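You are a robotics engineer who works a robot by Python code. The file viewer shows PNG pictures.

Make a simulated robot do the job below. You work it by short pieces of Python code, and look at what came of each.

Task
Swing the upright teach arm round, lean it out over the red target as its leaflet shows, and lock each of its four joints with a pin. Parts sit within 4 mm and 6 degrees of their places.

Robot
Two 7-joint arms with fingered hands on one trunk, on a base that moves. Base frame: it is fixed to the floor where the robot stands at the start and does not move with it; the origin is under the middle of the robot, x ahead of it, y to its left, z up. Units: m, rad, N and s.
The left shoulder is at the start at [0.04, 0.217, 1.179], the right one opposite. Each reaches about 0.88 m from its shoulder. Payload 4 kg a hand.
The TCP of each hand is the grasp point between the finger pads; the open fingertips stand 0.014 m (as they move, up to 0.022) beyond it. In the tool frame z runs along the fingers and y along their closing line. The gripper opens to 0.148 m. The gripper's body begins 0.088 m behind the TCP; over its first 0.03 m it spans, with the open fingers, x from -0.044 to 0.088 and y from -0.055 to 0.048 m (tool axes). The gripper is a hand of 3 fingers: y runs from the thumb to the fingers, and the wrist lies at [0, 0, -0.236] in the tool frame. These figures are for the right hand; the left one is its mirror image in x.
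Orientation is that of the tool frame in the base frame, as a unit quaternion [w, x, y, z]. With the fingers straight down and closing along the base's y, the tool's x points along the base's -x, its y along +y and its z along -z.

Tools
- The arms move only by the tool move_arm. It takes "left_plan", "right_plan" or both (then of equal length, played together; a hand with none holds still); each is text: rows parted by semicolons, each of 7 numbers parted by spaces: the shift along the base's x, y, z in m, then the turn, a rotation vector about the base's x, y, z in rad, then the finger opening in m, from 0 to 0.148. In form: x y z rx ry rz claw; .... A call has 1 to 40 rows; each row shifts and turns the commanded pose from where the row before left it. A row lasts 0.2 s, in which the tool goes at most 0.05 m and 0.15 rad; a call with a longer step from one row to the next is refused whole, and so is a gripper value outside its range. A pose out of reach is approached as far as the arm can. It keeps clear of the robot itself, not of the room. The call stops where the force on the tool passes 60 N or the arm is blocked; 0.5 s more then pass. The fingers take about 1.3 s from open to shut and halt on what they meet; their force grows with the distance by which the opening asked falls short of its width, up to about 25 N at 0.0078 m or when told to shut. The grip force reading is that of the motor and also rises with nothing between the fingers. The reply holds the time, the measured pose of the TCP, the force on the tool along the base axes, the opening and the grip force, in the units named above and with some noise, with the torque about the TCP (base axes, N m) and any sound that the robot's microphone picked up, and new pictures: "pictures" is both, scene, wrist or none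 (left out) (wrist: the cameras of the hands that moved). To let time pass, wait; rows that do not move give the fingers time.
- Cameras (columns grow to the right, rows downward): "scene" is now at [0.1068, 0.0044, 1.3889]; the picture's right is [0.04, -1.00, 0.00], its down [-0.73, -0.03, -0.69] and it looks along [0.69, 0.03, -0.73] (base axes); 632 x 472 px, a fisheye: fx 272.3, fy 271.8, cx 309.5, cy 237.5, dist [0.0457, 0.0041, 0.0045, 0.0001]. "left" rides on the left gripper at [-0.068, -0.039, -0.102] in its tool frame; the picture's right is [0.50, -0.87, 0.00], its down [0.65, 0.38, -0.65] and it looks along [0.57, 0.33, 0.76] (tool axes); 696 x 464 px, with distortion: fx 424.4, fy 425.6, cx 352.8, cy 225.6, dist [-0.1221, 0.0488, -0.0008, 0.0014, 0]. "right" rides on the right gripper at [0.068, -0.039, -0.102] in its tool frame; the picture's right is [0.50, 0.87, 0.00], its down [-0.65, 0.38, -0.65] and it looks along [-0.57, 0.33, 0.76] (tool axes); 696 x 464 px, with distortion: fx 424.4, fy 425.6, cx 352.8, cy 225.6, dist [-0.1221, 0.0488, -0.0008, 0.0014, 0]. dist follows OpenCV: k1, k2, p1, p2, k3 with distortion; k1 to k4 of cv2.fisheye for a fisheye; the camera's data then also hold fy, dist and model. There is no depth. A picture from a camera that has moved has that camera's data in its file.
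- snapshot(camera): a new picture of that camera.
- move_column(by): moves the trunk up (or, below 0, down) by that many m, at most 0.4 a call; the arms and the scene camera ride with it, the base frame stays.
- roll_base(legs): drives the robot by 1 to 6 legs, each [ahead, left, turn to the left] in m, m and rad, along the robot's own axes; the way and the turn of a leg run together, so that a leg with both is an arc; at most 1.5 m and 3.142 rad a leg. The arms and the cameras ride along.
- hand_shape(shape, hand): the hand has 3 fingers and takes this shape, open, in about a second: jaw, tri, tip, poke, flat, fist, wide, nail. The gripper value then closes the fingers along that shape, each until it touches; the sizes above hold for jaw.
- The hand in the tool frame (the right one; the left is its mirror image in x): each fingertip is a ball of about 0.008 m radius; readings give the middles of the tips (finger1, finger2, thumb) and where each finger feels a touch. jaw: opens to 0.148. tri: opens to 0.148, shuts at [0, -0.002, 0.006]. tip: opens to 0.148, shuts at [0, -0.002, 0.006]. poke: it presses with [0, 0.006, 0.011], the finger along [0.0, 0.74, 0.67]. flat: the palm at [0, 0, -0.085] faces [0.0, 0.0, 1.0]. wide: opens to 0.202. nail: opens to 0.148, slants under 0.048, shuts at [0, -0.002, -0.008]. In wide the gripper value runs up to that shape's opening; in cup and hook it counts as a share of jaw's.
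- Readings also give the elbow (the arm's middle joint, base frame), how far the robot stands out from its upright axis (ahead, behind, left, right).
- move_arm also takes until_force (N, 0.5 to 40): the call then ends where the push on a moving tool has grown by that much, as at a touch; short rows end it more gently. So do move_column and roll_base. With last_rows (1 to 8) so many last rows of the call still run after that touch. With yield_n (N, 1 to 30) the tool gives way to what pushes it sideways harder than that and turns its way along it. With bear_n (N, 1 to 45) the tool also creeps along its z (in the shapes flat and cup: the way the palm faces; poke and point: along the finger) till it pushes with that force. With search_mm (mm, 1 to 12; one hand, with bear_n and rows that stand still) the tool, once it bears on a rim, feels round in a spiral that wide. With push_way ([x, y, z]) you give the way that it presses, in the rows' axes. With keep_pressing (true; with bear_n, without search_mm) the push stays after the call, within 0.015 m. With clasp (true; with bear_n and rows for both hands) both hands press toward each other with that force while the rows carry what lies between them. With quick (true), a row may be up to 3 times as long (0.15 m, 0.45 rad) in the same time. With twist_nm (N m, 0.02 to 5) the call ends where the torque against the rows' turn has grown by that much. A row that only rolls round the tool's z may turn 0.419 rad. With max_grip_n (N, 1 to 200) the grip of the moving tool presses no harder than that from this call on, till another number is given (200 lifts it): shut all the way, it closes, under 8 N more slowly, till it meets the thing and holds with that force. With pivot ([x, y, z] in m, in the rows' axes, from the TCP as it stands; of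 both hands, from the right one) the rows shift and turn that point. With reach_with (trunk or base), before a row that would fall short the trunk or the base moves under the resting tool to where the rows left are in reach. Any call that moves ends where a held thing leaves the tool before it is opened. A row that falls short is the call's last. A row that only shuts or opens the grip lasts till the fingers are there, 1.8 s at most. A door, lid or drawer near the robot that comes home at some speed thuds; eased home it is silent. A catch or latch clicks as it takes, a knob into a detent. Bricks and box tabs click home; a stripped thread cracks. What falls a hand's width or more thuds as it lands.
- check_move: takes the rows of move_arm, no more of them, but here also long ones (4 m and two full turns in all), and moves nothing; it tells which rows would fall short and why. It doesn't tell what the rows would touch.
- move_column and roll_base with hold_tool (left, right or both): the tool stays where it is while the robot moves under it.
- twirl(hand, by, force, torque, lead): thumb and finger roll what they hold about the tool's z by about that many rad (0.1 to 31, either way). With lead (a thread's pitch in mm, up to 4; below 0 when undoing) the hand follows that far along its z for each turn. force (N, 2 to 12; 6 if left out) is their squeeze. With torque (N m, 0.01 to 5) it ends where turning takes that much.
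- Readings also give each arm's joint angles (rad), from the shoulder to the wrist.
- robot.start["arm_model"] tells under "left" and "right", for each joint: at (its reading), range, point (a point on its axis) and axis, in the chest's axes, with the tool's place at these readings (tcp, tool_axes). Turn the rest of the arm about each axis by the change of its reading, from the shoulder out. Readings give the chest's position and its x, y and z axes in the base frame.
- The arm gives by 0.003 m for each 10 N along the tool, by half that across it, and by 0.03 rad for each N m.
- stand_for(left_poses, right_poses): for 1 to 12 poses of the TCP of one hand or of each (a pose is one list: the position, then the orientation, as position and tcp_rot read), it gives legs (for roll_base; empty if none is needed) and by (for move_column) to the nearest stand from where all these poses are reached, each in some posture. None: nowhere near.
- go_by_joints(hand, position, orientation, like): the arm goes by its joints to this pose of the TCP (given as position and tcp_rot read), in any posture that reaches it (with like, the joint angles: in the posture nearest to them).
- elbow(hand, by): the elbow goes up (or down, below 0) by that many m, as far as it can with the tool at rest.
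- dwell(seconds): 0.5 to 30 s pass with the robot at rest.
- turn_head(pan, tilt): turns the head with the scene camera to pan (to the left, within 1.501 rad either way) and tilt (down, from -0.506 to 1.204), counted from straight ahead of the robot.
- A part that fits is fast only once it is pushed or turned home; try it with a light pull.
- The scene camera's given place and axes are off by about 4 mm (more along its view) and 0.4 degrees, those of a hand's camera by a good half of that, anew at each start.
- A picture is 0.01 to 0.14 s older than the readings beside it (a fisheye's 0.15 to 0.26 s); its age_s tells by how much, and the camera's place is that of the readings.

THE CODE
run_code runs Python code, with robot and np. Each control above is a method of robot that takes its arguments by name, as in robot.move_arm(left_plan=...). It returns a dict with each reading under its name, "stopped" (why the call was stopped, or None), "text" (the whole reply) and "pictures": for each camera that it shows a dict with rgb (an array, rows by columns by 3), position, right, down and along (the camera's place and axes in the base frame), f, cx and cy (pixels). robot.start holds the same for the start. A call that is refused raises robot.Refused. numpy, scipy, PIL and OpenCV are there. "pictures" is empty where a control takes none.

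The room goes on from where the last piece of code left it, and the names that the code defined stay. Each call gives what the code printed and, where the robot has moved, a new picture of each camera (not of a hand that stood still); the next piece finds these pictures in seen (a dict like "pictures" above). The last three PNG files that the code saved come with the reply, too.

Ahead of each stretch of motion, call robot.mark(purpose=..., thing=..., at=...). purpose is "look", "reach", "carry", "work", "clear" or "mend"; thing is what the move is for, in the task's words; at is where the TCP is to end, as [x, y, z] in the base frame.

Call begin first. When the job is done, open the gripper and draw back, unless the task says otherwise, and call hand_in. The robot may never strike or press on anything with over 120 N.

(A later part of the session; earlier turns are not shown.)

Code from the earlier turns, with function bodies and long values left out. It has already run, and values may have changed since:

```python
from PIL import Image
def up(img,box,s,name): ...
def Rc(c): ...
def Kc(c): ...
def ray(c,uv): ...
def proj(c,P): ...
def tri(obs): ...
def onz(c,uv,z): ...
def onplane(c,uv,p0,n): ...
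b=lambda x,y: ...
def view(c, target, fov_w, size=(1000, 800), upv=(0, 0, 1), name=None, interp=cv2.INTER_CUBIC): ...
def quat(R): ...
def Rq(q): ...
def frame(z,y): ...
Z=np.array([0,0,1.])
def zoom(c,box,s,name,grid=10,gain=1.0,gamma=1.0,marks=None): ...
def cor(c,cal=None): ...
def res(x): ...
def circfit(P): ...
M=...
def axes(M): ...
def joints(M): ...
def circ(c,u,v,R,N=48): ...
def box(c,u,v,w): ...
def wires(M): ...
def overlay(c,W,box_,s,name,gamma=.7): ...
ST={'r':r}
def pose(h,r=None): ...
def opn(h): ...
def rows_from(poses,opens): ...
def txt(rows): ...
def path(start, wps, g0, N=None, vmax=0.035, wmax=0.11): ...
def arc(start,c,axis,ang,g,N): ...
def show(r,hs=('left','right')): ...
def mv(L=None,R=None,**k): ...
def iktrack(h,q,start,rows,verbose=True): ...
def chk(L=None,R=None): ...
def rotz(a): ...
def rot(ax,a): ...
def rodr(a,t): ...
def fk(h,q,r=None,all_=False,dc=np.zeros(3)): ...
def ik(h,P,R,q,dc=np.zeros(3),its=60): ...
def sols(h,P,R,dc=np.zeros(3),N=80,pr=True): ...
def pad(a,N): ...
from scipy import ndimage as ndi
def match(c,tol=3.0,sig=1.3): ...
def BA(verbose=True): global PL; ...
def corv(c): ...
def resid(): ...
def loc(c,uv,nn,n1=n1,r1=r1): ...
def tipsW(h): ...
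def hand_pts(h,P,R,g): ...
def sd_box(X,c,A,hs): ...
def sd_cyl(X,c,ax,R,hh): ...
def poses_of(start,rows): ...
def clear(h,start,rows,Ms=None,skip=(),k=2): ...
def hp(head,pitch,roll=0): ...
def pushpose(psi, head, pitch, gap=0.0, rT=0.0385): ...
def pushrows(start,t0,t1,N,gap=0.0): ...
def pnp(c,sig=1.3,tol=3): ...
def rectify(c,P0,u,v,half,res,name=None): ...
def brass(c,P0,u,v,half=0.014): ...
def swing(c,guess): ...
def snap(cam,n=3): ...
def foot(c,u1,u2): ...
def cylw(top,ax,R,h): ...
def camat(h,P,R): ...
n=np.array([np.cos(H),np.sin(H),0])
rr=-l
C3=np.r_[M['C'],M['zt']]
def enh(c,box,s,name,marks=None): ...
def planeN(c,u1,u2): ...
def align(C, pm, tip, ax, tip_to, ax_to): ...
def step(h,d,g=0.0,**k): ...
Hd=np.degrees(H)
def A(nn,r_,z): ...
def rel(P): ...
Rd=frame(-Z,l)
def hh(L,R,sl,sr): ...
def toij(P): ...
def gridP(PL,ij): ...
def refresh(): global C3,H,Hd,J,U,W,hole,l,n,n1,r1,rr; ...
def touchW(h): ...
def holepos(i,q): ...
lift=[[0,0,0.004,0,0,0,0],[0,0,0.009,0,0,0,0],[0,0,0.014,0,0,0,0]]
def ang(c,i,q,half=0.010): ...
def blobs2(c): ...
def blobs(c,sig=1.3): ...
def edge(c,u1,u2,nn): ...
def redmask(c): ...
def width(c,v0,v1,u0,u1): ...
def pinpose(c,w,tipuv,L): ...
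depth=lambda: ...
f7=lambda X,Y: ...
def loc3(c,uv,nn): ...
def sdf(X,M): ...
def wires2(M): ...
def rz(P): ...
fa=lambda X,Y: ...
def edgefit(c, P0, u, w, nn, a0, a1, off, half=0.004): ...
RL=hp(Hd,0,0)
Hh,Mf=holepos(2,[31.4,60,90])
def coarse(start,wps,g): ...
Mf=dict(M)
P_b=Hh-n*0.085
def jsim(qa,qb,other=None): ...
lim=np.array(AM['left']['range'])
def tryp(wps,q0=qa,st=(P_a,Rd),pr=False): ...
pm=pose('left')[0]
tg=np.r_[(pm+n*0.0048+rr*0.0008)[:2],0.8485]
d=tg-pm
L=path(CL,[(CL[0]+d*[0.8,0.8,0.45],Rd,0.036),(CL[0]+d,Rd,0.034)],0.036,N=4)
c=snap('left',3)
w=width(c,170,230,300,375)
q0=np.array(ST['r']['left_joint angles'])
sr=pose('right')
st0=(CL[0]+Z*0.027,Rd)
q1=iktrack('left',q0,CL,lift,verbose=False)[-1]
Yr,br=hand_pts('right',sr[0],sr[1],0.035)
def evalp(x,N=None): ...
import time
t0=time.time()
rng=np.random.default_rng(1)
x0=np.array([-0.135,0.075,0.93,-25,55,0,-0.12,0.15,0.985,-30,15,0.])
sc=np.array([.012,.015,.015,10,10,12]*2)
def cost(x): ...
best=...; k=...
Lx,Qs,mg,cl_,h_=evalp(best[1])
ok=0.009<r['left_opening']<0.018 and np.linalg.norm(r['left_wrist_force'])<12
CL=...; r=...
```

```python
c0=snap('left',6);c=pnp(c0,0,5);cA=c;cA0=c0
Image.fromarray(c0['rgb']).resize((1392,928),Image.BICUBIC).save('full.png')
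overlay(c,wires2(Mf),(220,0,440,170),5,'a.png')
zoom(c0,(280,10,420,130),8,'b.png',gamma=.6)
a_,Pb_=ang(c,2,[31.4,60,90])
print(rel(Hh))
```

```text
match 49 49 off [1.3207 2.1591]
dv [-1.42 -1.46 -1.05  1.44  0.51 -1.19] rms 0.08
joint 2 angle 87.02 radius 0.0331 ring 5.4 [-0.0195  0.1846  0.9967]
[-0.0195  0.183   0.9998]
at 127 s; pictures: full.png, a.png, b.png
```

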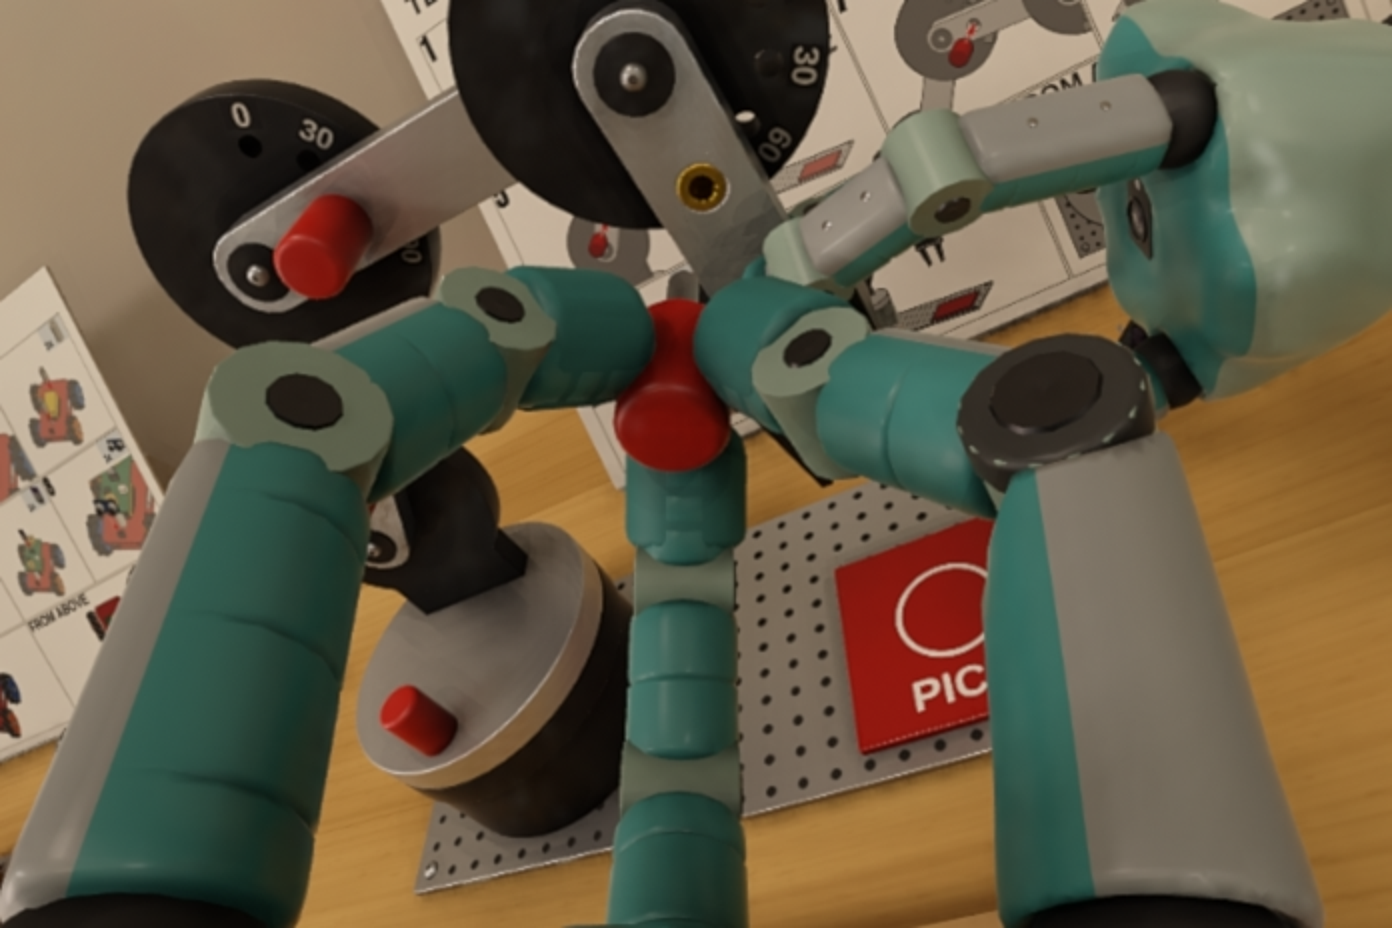

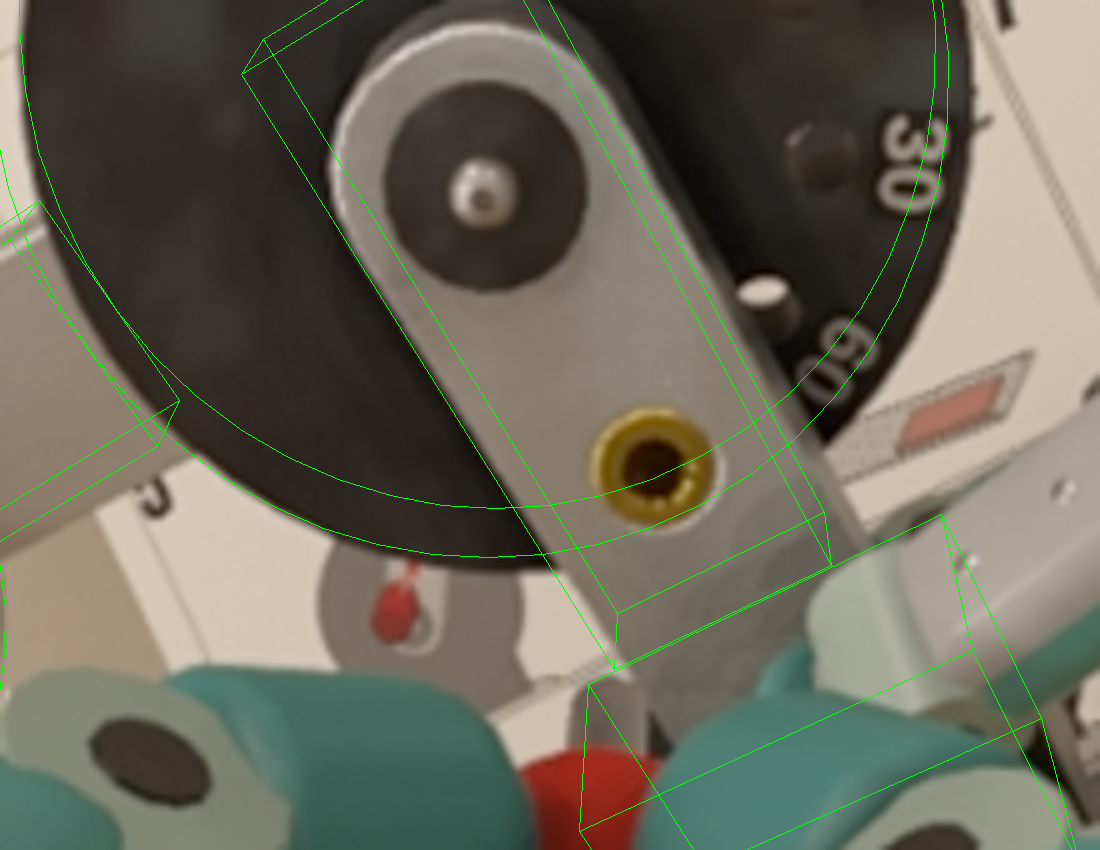

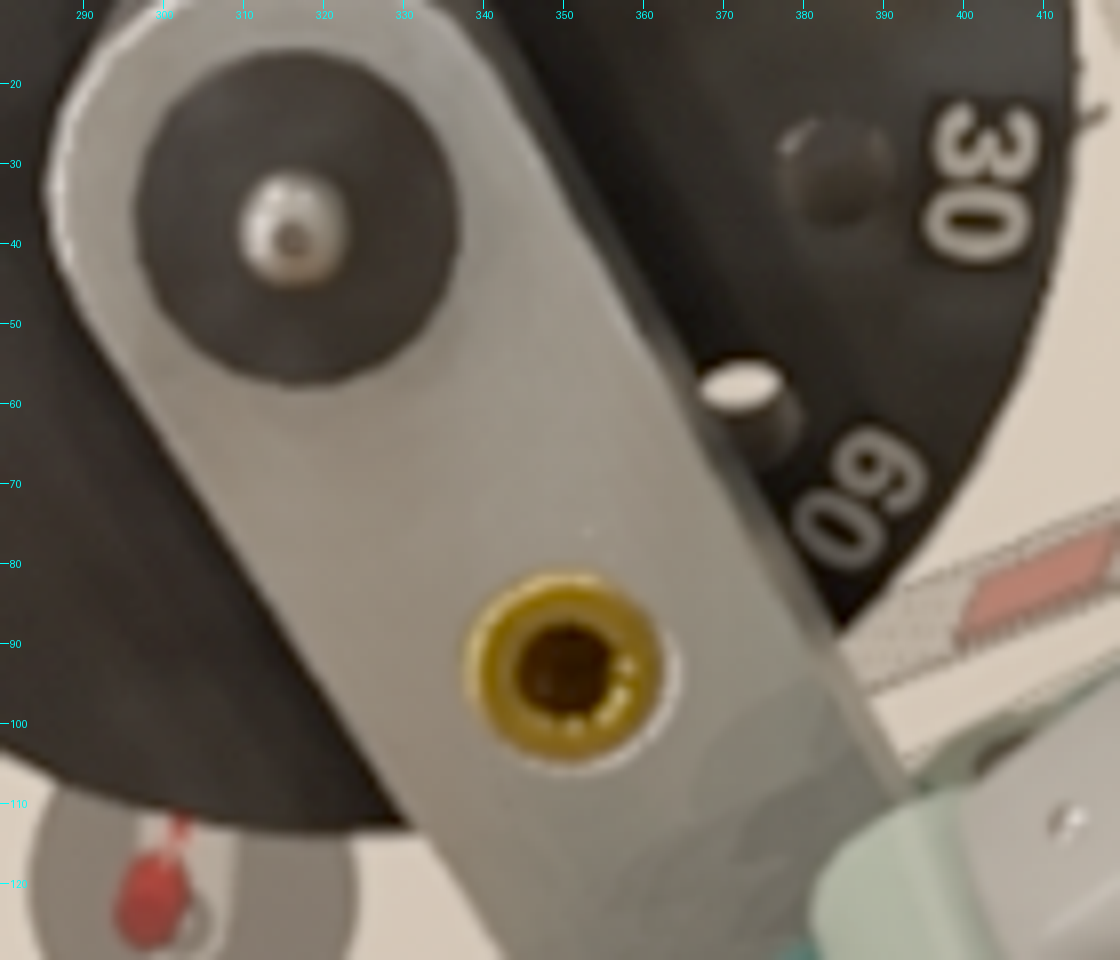

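```python
c=cA
def onN(c,uv,nn): return onplane(c,uv,C3+n*nn,n)
angv=lambda d:np.degrees(np.arctan2(d@rr,d[2]))%360
hub=onN(c,(316.7,36.7),-0.0200);bu=onN(c,(350.6,93.3),-0.0195)
print('hub',rel(hub),'bush',rel(bu),'len',np.linalg.norm(bu-hub),'dir',angv(bu-hub))
h30=onN(c,(384,31.0),-0.0055);h60=onN(c,(373.2,61.3),-0.0055)
print('h30',rel(h30),np.linalg.norm((h30-hub)-n*((h30-hub)@n)),angv(h30-hub),'h60',rel(h60),np.linalg.norm((h60-hub)-n*((h60-hub)@n)),angv(h60-hub),'chord',np.linalg.norm(h60-h30),angv(h60-h30)-135)
zoom(cA0,(100,95,200,175),10,'a.png',gamma=.6)
zoom(cA0,(355,10,415,80),14,'b.png',gamma=.45,gain=1.5)
im,AA,BB=rectify(c,C3+n*(-0.0195)+rr*0.185+Z*(1.01-C3[2]),rr,Z,0.04,0.0001);Image.fromarray(im).save('c.png')
J_,U_,W_=joints(Mf)
P0=hub.copy()
for off in(-0.013,0.013):
    print('link3',off,np.round(edgefit(c,P0,U_[2],W_[2],-0.0195,0.005,0.05,off,0.003),4))
P1=J_[1]+Z*-0.002
for off in(-0.013,0.013):
    print('link2',off,np.round(edgefit(c,P1,U_[1],W_[1],-0.006,0.04,0.075,off,0.004),4))
```

```text
hub [-0.02    0.1852  1.0269] bush [-0.0195  0.1847  0.9967] len 0.030115926393756695 dir 180.78002110423992
h30 [-0.0055  0.2103  1.0105] 0.030018446841611684 123.11879319171021 h60 [-0.0055  0.1992  1.0003] 0.03003061860322183 152.0884484946582 chord 0.015019694405178738 92.55866498054095
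link3 -0.013 [-182.2727   -0.0142    0.0002]
link3 0.013 [-179.5614    0.0128    0.    ]
link2 -0.013 [94.8023 -0.0136  0.0001]
link2 0.013 [92.5428  0.0121  0.    ]
at 127 s; pictures: a.png, b.png, c.png
```

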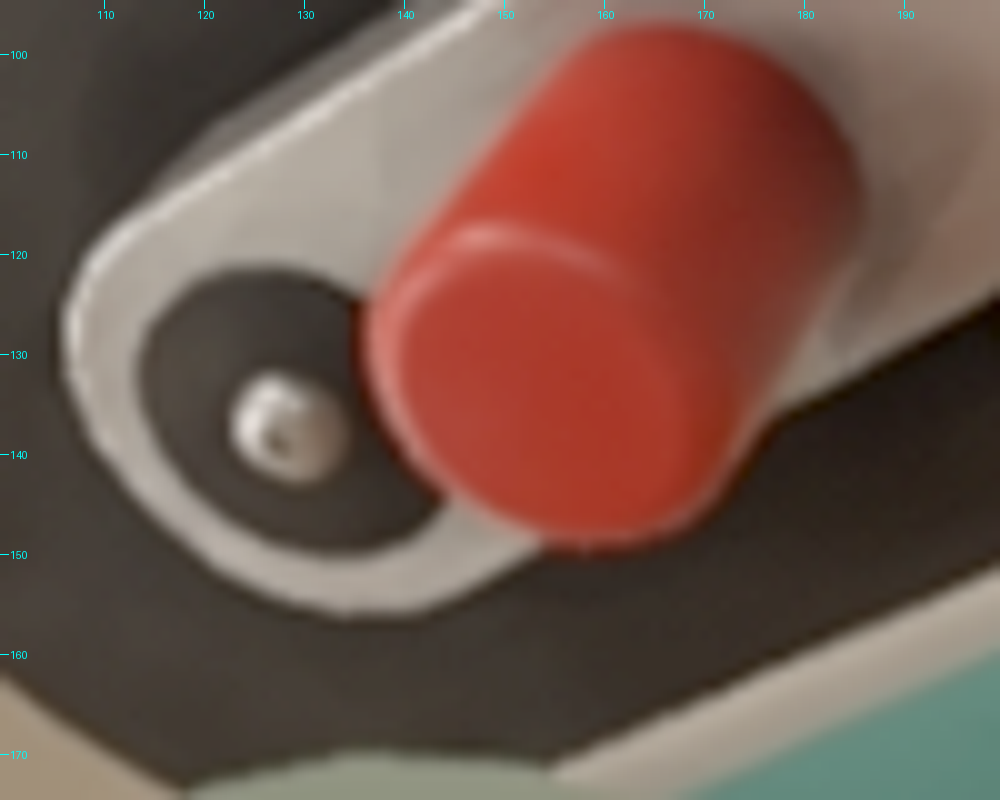

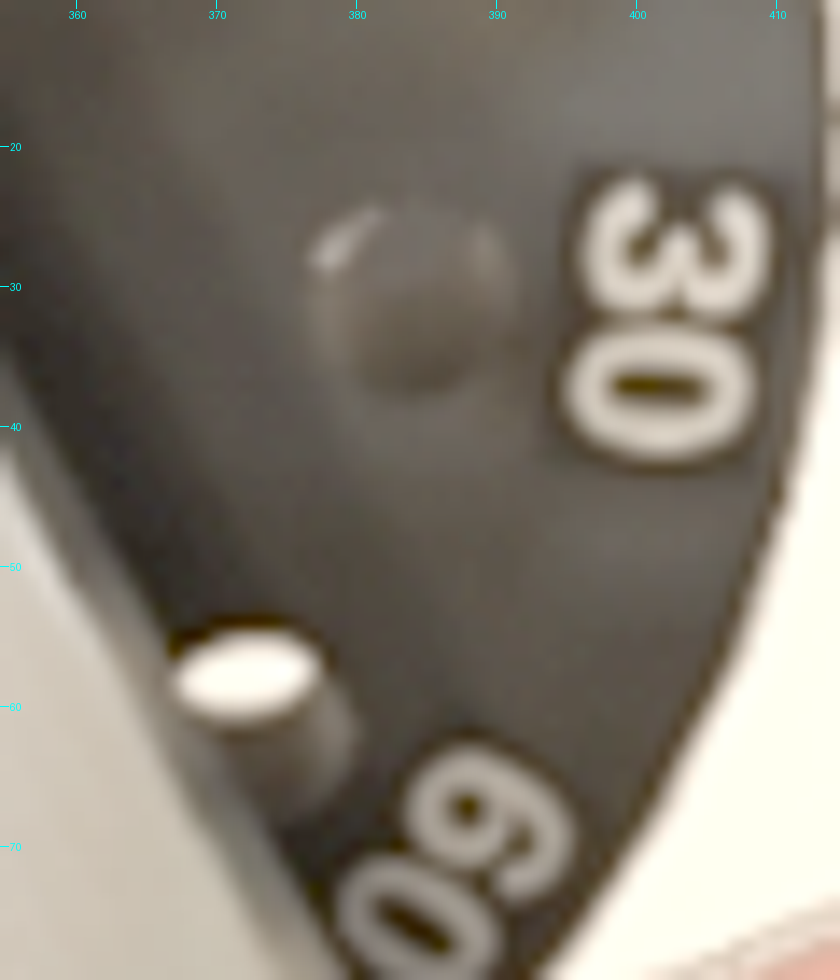

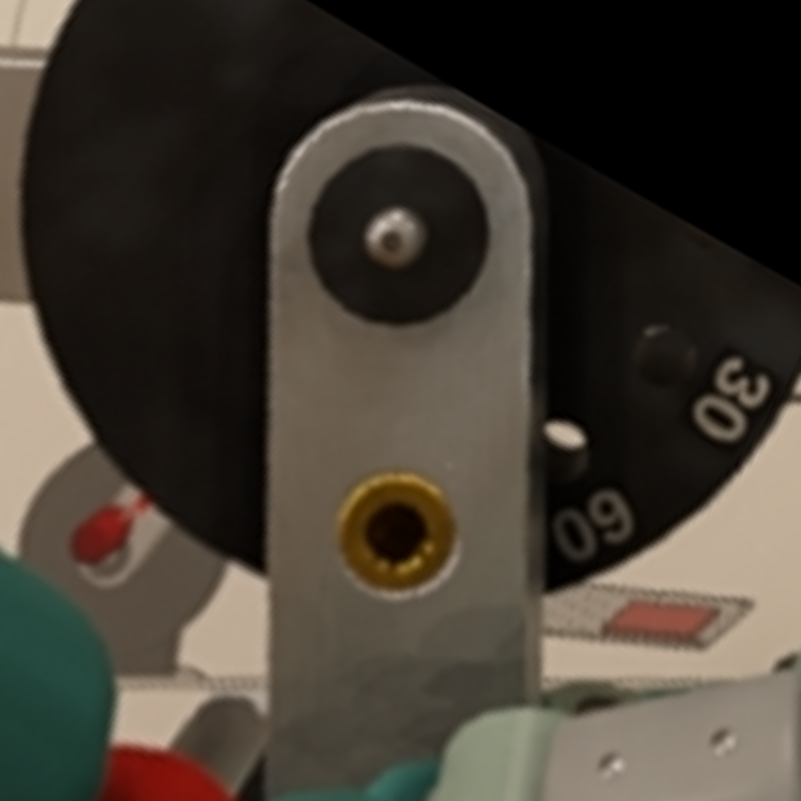

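```python
def wristang(c,hubuv=None):
    # rectify the link-3 face, find the dark washer and the bushing
    P0=C3+n*(-0.0200)+rr*0.185+Z*(1.027-C3[2])
    im,AA,BB=rectify(c,P0,rr,Z,0.0125,0.0001);g=im.astype(float).mean(2)
    m=g<np.percentile(g,10)*0.5+np.percentile(g,75)*0.5
    lb,k=ndi.label(ndi.binary_opening(m,iterations=3));best=None
    for i in range(1,k+1):
        mm=ndi.binary_fill_holes(lb==i)
        if mm[mm.shape[0]//2,mm.shape[1]//2]: best=mm
    hub=P0+AA[best].mean()*rr+BB[best].mean()*Z
    bu,rad=brass(c,hub+n*0.0005-Z*0.030,rr,Z,0.010)
    e=edgefit(c,hub,-Z,-rr,-0.0195,0.005,0.045,0.013,0.003)
    J_,U_,W_=joints(Mf);e2=edgefit(c,J_[1]-Z*0.002,U_[1],W_[1],-0.006,0.04,0.072,0.013,0.004)
    print('hub',np.round(rel(hub),4),'R %.1f'%(np.sqrt(best.sum()/np.pi)*.1),'bush',np.round(rel(bu),4),'dir %.2f'%angv(bu-hub),'edge %.2f'%(e[0]%360),'link2 %.2f'%e2[0])
    return hub,bu
_=wristang(cA)
sr=pose('right')
robot.mark(purpose='work',thing='wrist joint of the teach arm',at=[float(x) for x in sr[0]-rr*0.0026])
r=mv(R=[list(-rr*0.0013)+[0,0,0,0]]*2,pictures='none');print(rel(pose('right')[0])-rel(sr[0]))
c0=snap('left',5);c=pnp(c0,0,5);hub,bu=wristang(c)
```

```text
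hub [-0.02    0.185   1.0265] R 9.0 bush [-0.0195  0.1846  0.9967] dir 180.60 edge 180.33 link2 92.56
t 127.6 stopped None
right p [0.7807, 0.0397, 0.9552] q [0.576, -0.425, 0.475, 0.512] F [0.4, -2.7, 0.4] T [0.02, 0.0, -0.12] open 0.0343 grip 9.2
   tips [[0.0088, 0.0147, 0.0013], [-0.0078, 0.0141, 0.0014], [-0.0002, -0.0279, 0.0054]] j [0.716, 0.522, -0.768, 1.189, -0.949, 1.431, -0.543] elb [0.4772, -0.2411, 0.9484]
  > left_touch: [[-0.0072, 0.0058, 0.0054], [0.0094, 0.0056, 0.0048], [0.0008, -0.0063, 0.0035]]
  > right_touch: [[0.0083, 0.0076, 0.0006], [-0.0083, 0.0083, 0.0009], [-0.0003, -0.0232, 0.0067]]
  > right joints allow a turn about the tool's z of: [4.538, -2.443]
  > chest position: [0.2583, 0.1675, 1.1799]
[ 0.0007 -0.0011  0.0007]
match 49 49 off [2.3255 1.9899]
dv [-1.49 -1.47 -1.27  1.26 -1.49 -0.14] rms 0.07
hub [-0.02    0.1848  1.0267] R 9.0 bush [-0.0195  0.1842  0.9969] dir 181.15 edge 181.07 link2 92.44
at 128 s; pictures: scene, left
```

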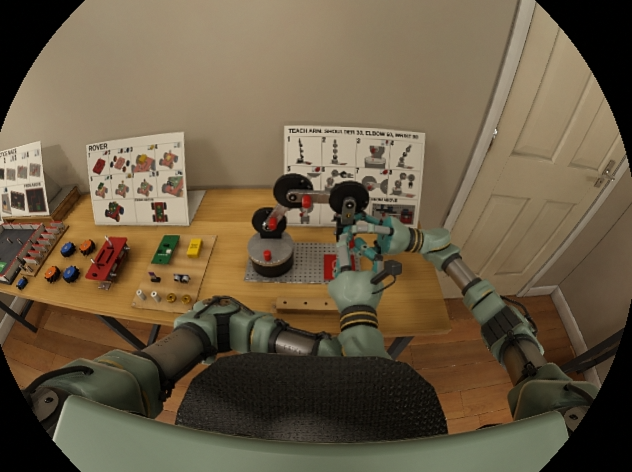

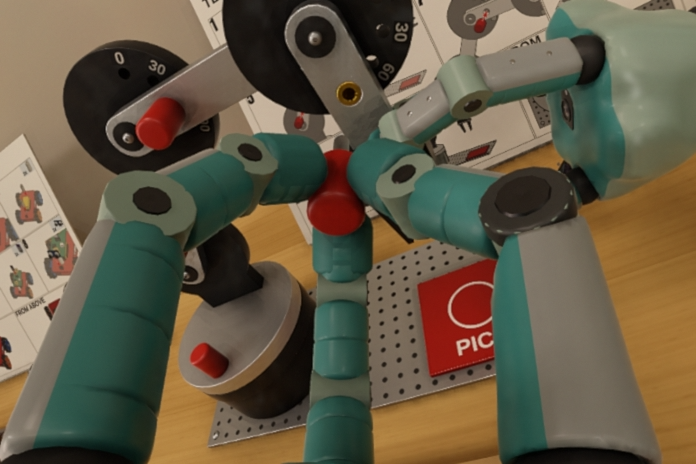

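```python
sr=pose('right')
r=mv(R=[list(-rr*0.0012)+[0,0,0,0]]*2,pictures='none');print(rel(pose('right')[0])-rel(sr[0]))
c0=snap('left',5);c=pnp(c0,0,5);hub,bu=wristang(c)
```

```text
t 128.3 stopped None
right p [0.7819, 0.0423, 0.9537] q [0.576, -0.425, 0.474, 0.513] F [0.4, -2.5, -0.2] T [0.01, -0.01, -0.1] open 0.0345 grip 9.7
   tips [[0.0088, 0.0147, 0.0013], [-0.0078, 0.0141, 0.0014], [-0.0002, -0.0279, 0.0054]] j [0.716, 0.518, -0.768, 1.189, -0.949, 1.428, -0.541] elb [0.4792, -0.2398, 0.9474]
  > left_touch: [[-0.0067, 0.0058, 0.0054], [0.0082, 0.0067, 0.0048], [0.0021, -0.0075, 0.0042]]
  > right_touch: [[0.0081, 0.0077, 0.0006], [-0.0079, 0.008, 0.0007], [0.0003, -0.0231, 0.0065]]
  > right joints allow a turn about the tool's z of: [4.538, -2.443]
  > chest position: [0.2584, 0.1676, 1.1799]
[ 0.0009 -0.0027 -0.0015]
match 49 49 off [2.5135 1.801 ]
dv [-1.68 -1.28 -1.57  1.52 -1.47 -0.34] rms 0.07
hub [-0.02    0.1848  1.0267] R 9.0 bush [-0.0195  0.1831  0.9969] dir 183.37 edge 182.68 link2 92.61
at 128 s; pictures: scene, left
```

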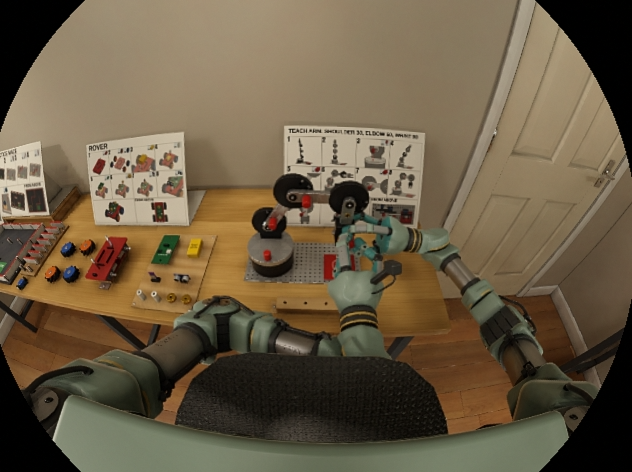

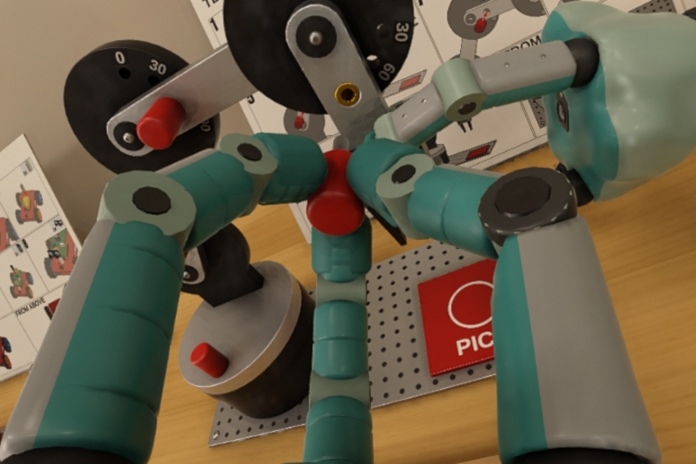

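```python
cB=c;cB0=c0
zoom(c0,(295,120,385,245),8,'a.png',gamma=.7)
w=width(c0,195,222,290,385);print(w)
sr=pose('right');sl=pose('left')
Mf=dict(M);Mf['q']=np.radians([31.4,61.2,90.3])
R_=[[0,0,0,0,0,0,0.058]]+path(sr,[(sr[0]+rr*0.055,sr[1],0.058),(sr[0]+rr*0.14-n*0.02+Z*0.02,hp(Hd+85,-3),0.058)],0.058)
print(len(R_),chk(R=R_));clear('right',sr,R_,Mf,k=2);hh([[0]*6+[0.013]]*len(R_),R_,sl,sr)
```

```text
[ 57.5686 334.617  210.5   ]
6 every row is in reach
1:block 6,claw 11 | 2:block 7,claw 10 | 3:block 19,claw 24 | 4:table 38,block 51 | 5:table 52,disc2 76 | 6:table 63,disc2 93
hand to hand [39, 47, 58, 75, 91, 100]
at 128 s; pictures: scene, a.png
```

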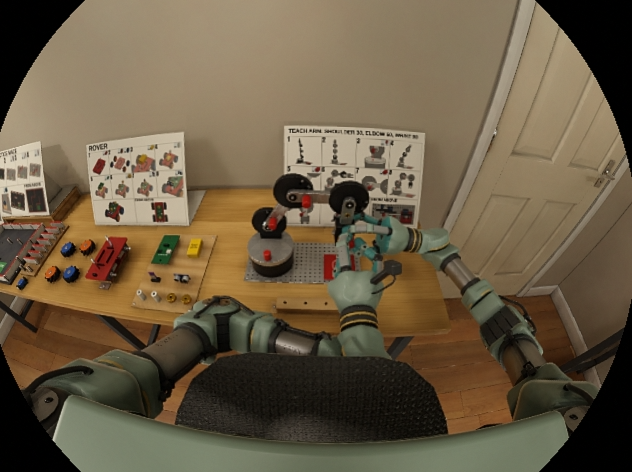

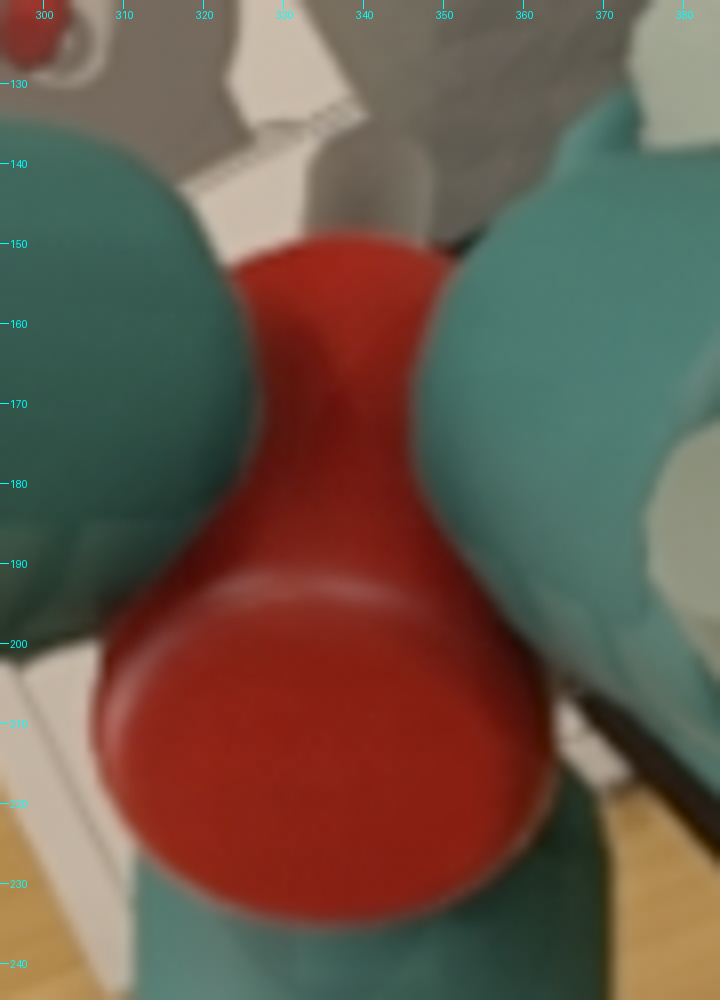

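```python
top,tip,ax=pinpose(cB,(58.0,335.0,211.0),(340.8,141.3),0.039)
print('top',rel(top),'tip',rel(tip),'ax',np.round([ax@n,ax@rr,ax[2]],3),'tcp',rel(pose('left')[0]))
robot.mark(purpose='clear',thing='end block of the teach arm',at=[float(x) for x in sr[0]+rr*0.14-n*0.02+Z*0.02])
r=mv(R=R_[:1],pictures='none')
c0=snap('left',6);c=pnp(c0,0,5);hub,bu=wristang(c);cC=c
top,tip,ax=pinpose(c,(58.0,335.0,211.0),(340.8,141.3),0.039)
print('top',rel(top),'tip',rel(tip),'ax',np.round([ax@n,ax@rr,ax[2]],3))
```

```text
top [-0.1102  0.1826  1.0007] tip [-0.0712  0.1839  1.0015] ax [0.999 0.034 0.019] tcp [-0.1073  0.1831  0.9995]
t 130.3 stopped None
right p [0.7815, 0.0429, 0.9538] q [0.575, -0.427, 0.475, 0.512] F [0.1, -0.3, 0.2] T [0.0, -0.03, 0.04] open 0.0579 grip 0.0
   tips [[0.0322, 0.0192, 0.006], [-0.032, 0.0177, 0.0058], [0.0005, -0.0368, 0.006]] j [0.721, 0.513, -0.771, 1.178, -0.951, 1.435, -0.546] elb [0.479, -0.2345, 0.9492]
  > left_mean force: [-0.07, -0.06, -0.15]
  > left_touch: [[-0.0065, 0.0059, 0.0056], [0.0085, 0.0059, 0.0052], [0.001, -0.0073, 0.0056]]
  > right_mean force: [0.31, -0.72, -0.29]
  > right joints allow a turn about the tool's z of: [4.538, -2.443]
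  > chest position: [0.2579, 0.1682, 1.1799]
match 44 42 off [2.4234 1.9765]
dv [-1.49 -1.45 -1.19  1.24 -1.59 -0.14] rms 0.07
hub [-0.02    0.1848  1.0266] R 9.0 bush [-0.0195  0.1827  0.9991] dir 184.51 edge 183.56 link2 92.51
top [-0.1102  0.1825  1.0008] tip [-0.0712  0.1838  1.0015] ax [0.999 0.034 0.02 ]
at 130 s; pictures: scene, right
```

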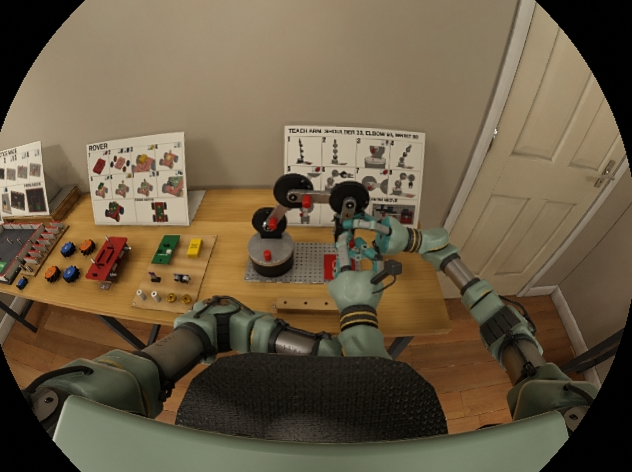

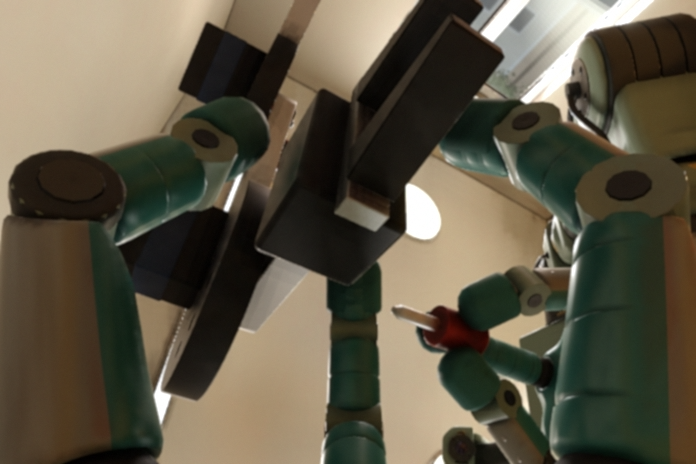

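```python
im,AA,BB=rectify(cC,C3+n*(-0.0195)+rr*0.185+Z*(1.005-C3[2]),rr,Z,0.035,0.00007);Image.fromarray(im).save('c.png')
cr0=snap('right',5);cr=cor(cr0)
overlay(cr,cylw(top,ax,0.0087,0.022)+cylw(top+ax*0.022,ax,0.0027,0.017),(370,280,510,380),8,'a.png')
zoom(cr0,(370,280,510,380),8,'b.png',gamma=.7)
```

```text
at 130 s; pictures: c.png, a.png, b.png
```

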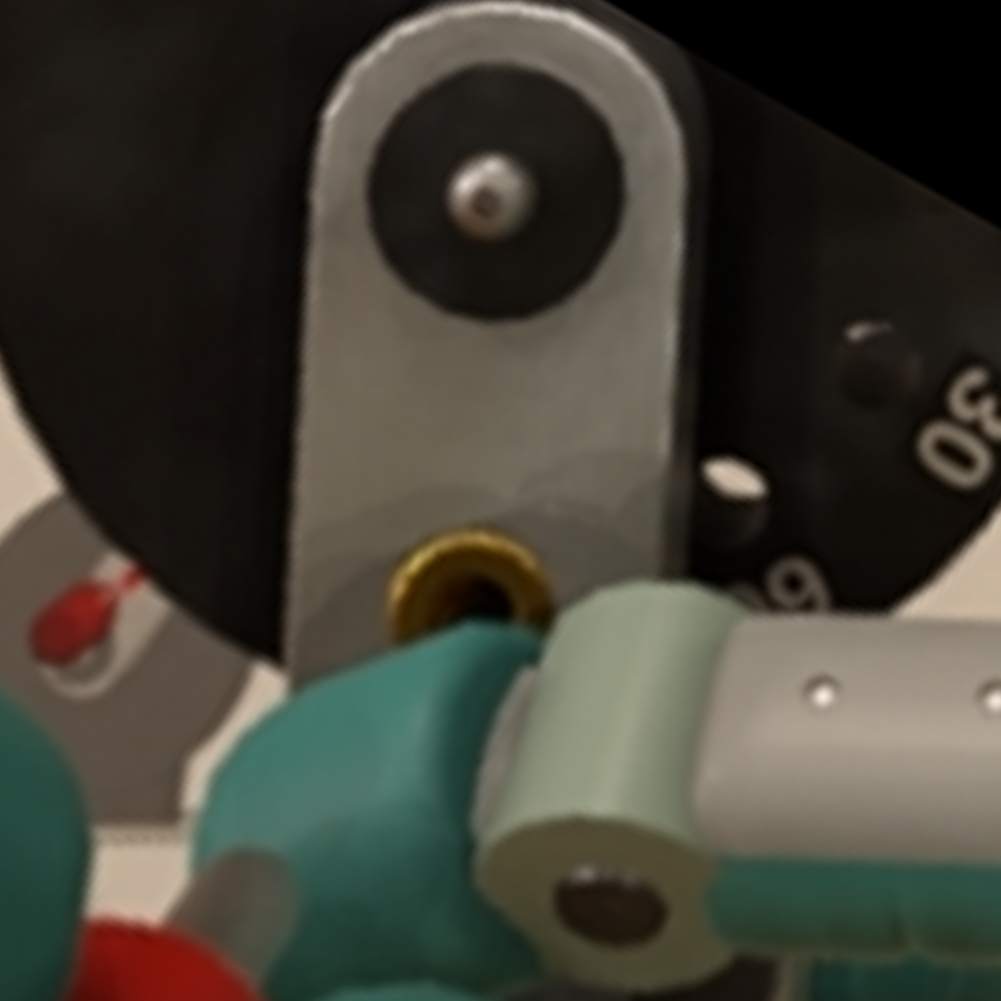

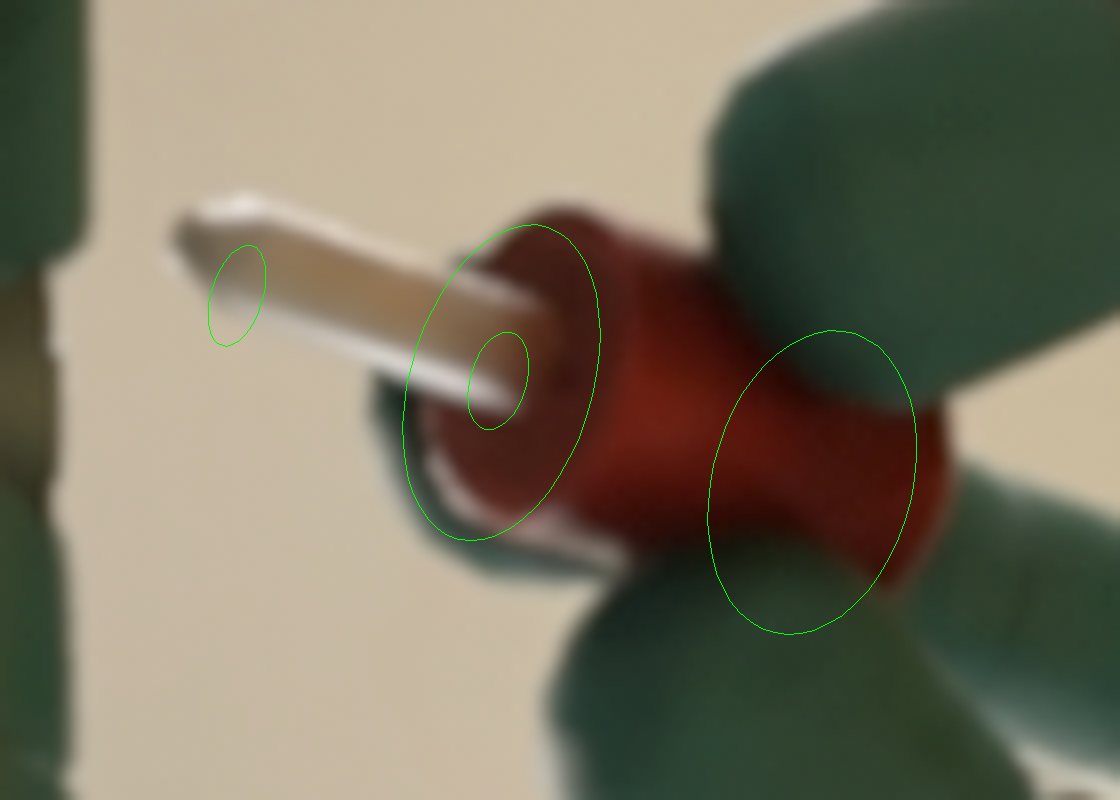

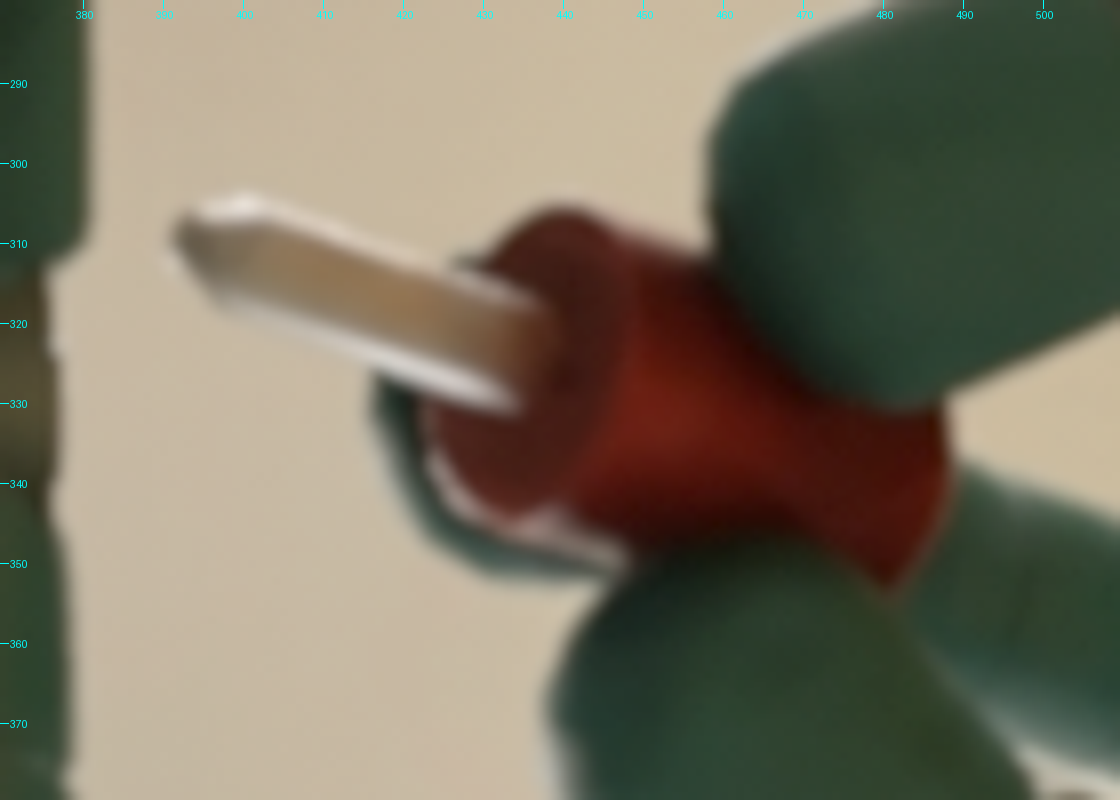

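```python
Hole=A(-0.0195,0.1831,0.9967);sl=pose('left');sr=pose('right')
Cn=align(CL,sl,tip,ax,Hole-n*0.008,n);print(rel(Cn[0]),rel(CL[0]))
Rr_=path(sr,[(sr[0]+rr*0.055,sr[1],0.058),(sr[0]+rr*0.14-n*0.02+Z*0.02,hp(Hd+85,-3),0.058)],0.058,N=8)
L=[[0]*7]*3+path(CL,[(Cn[0],Cn[1],0)],0,N=6);Rr_=pad(Rr_,len(L))
print(chk(L=L,R=Rr_));Lm=[x[:6]+[0.013] for x in L];hh(Lm,Rr_,sl,sr);clear('left',sl,Lm,Mf)
robot.mark(purpose='carry',thing='last pin to the wrist hole',at=[float(x) for x in Cn[0]])
r=mv(L=L,R=Rr_,pictures='none');CL=Cn
c0=snap('left',6);c=pnp(c0,0,5);cD=c;cD0=c0
zoom(c0,(295,100,385,245),7,'a.png',gamma=.7);print(width(c0,195,222,290,385))
im,AA,BB=rectify(c,C3+n*(-0.0195)+rr*0.185+Z*(1.005-C3[2]),rr,Z,0.035,0.00007);Image.fromarray(im).save('c.png')
```

```text
[-0.0608  0.1835  0.9957] [-0.1045  0.183   0.9998]
every row is in reach
hand to hand [44, 49, 56, 61, 68, 71, 72, 74, 71]
1:block 67,link3 74 | 2:block 67,link3 74 | 3:block 67,link3 74 | 4:block 62,link3 69 | 5:block 55,link3 61 | 6:block 46,link3 52 | 7:block 37,link3 43 | 8:block 30,link3 36 | 9:block 25,link3 30
t 132.6 stopped None
left p [0.7406, 0.0458, 0.9948] q [0.7, 0.027, 0.714, -0.025] F [0.1, 0.5, 0.8] T [-0.01, 0.02, 0.02] open 0.0141 grip 24.9
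   tips [[-0.0105, 0.0073, 0.0045], [0.0124, 0.0064, 0.0049], [0.0001, -0.0121, 0.0045]] j [0.876, 0.012, -1.562, 1.993, 0.244, -2.489, -2.442] elb [0.5952, 0.3227, 0.9473]
right p [0.7466, -0.0936, 0.975] q [0.561, -0.436, 0.531, 0.462] F [0.0, 0.9, 0.4] T [-0.04, 0.0, 0.0] open 0.0579 grip 0.1
   tips [[0.0322, 0.0192, 0.006], [-0.032, 0.0177, 0.0058], [0.0005, -0.0368, 0.006]] j [0.689, 0.827, -0.717, 1.281, -0.934, 1.522, -0.513] elb [0.4229, -0.3214, 0.9928]
  > left_touch: [[-0.007, 0.006, 0.0052], [0.0086, 0.0058, 0.0044], [0.0007, -0.0072, 0.005]]
  > left joints allow a turn about the tool's z of: [1.047, -2.094]
  > right joints allow a turn about the tool's z of: [4.363, -2.618]
  > chest position: [0.2578, 0.1676, 1.1799]
match 42 41 off [ 1.2997 -0.1435]
dv [-1.12  0.08 -0.83  0.59  0.1  -0.06] rms 0.07
[ 57.9451 335.6964 211.25  ]
at 133 s; pictures: scene, right, left, a.png, c.png
```

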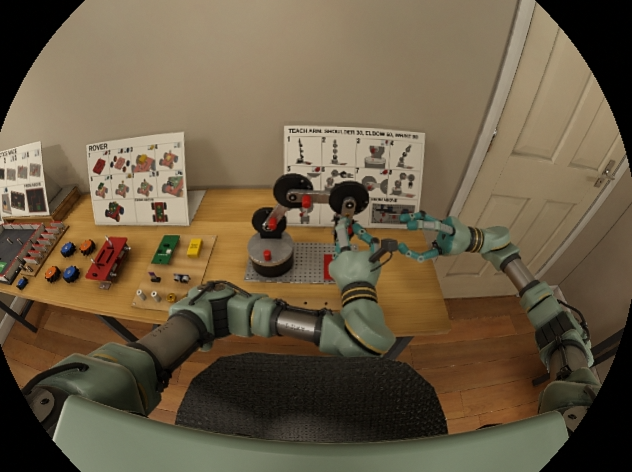

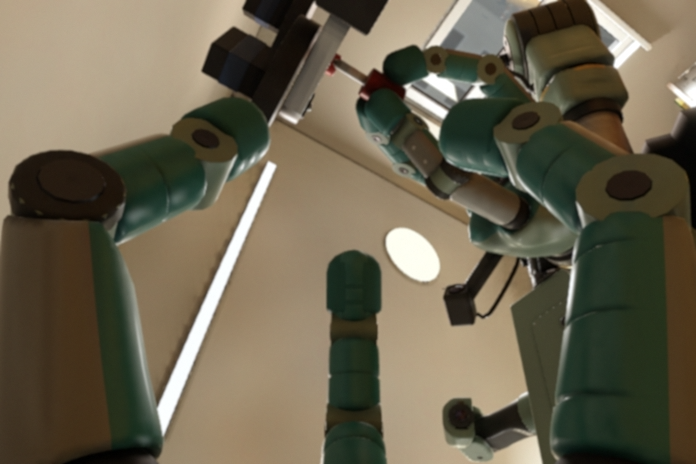

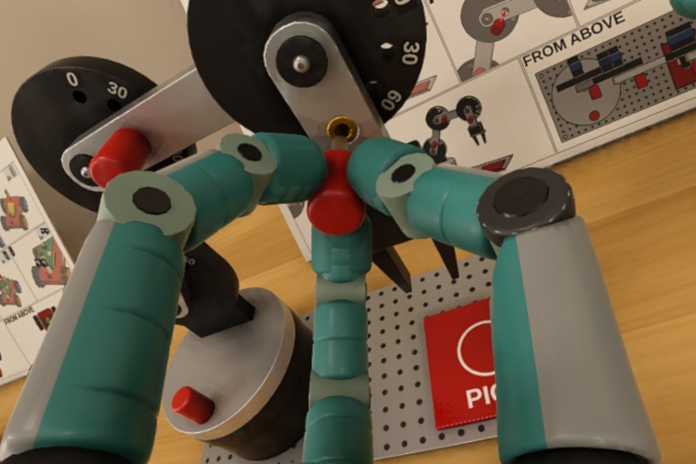

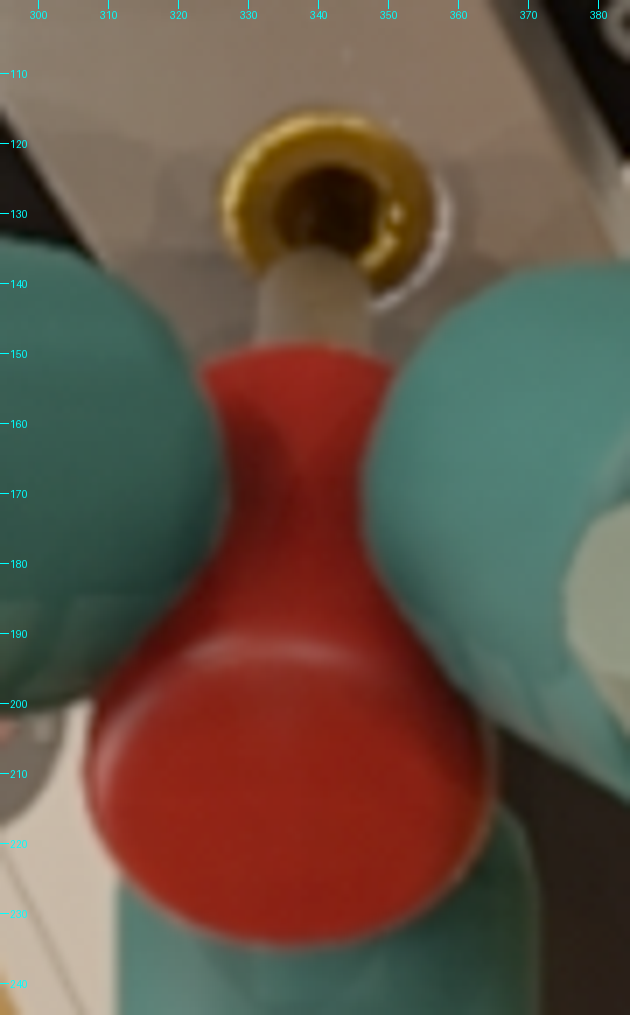

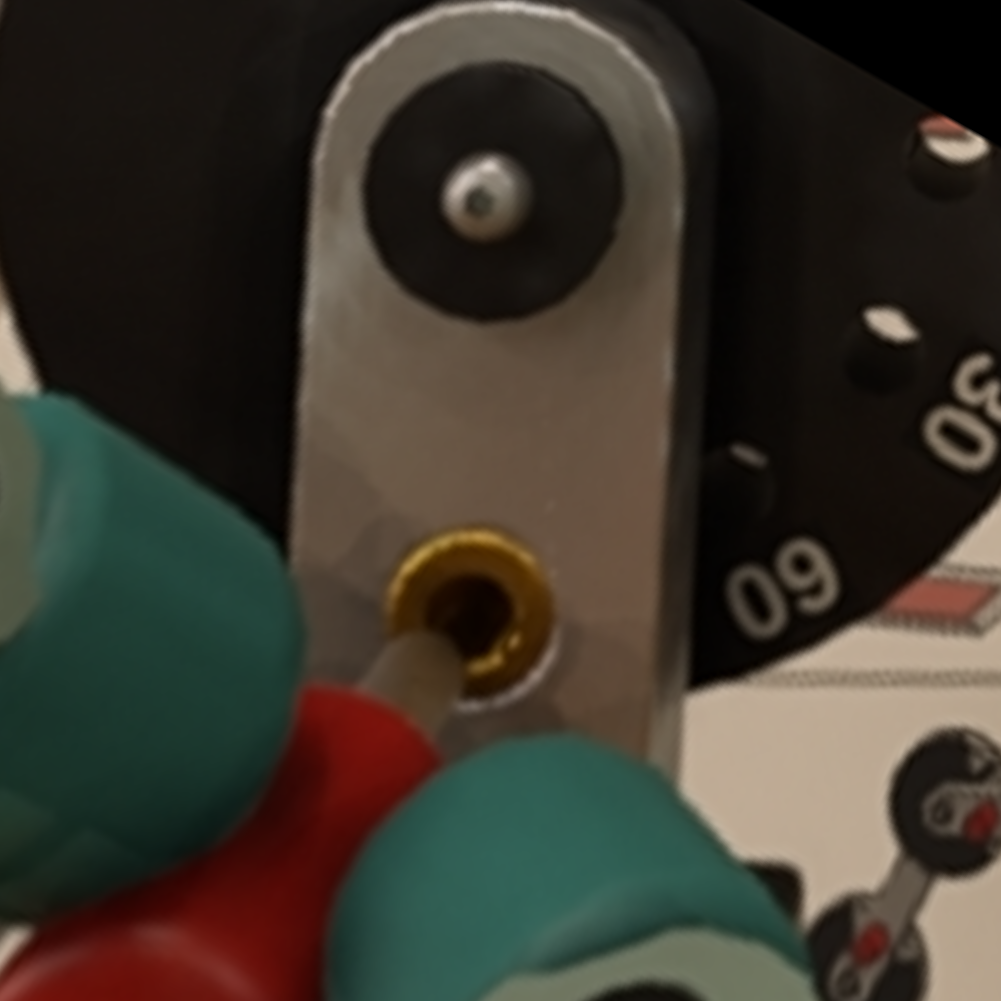

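```python
top,tip,ax=pinpose(c,(57.9,335.7,210.7),(339.6,141.1),0.039)
Hb=onN(c,(341.4,129.6),-0.0195)
print('tip',rel(tip),'hole',rel(Hb),'ax',np.round([ax@n,ax@rr,ax[2]],3),'d',np.round((rel(Hb)-rel(tip))*1000,2))
cr0=snap('right',5);overlay(cor(cr0),cylw(top,ax,0.0087,0.022)+cylw(top+ax*0.022,ax,0.0027,0.017)+cylw(Hb,n,0.0059,0.001),(280,20,410,120),8,'a.png')
zoom(cr0,(280,20,410,120),8,'b.png',gamma=.7)
```

```text
tip [-0.0269  0.1823  0.9969] hole [-0.0195  0.1829  0.9971] ax [ 1.    -0.007  0.01 ] d [7.42 0.6  0.27]
at 133 s; pictures: a.png, b.png
```

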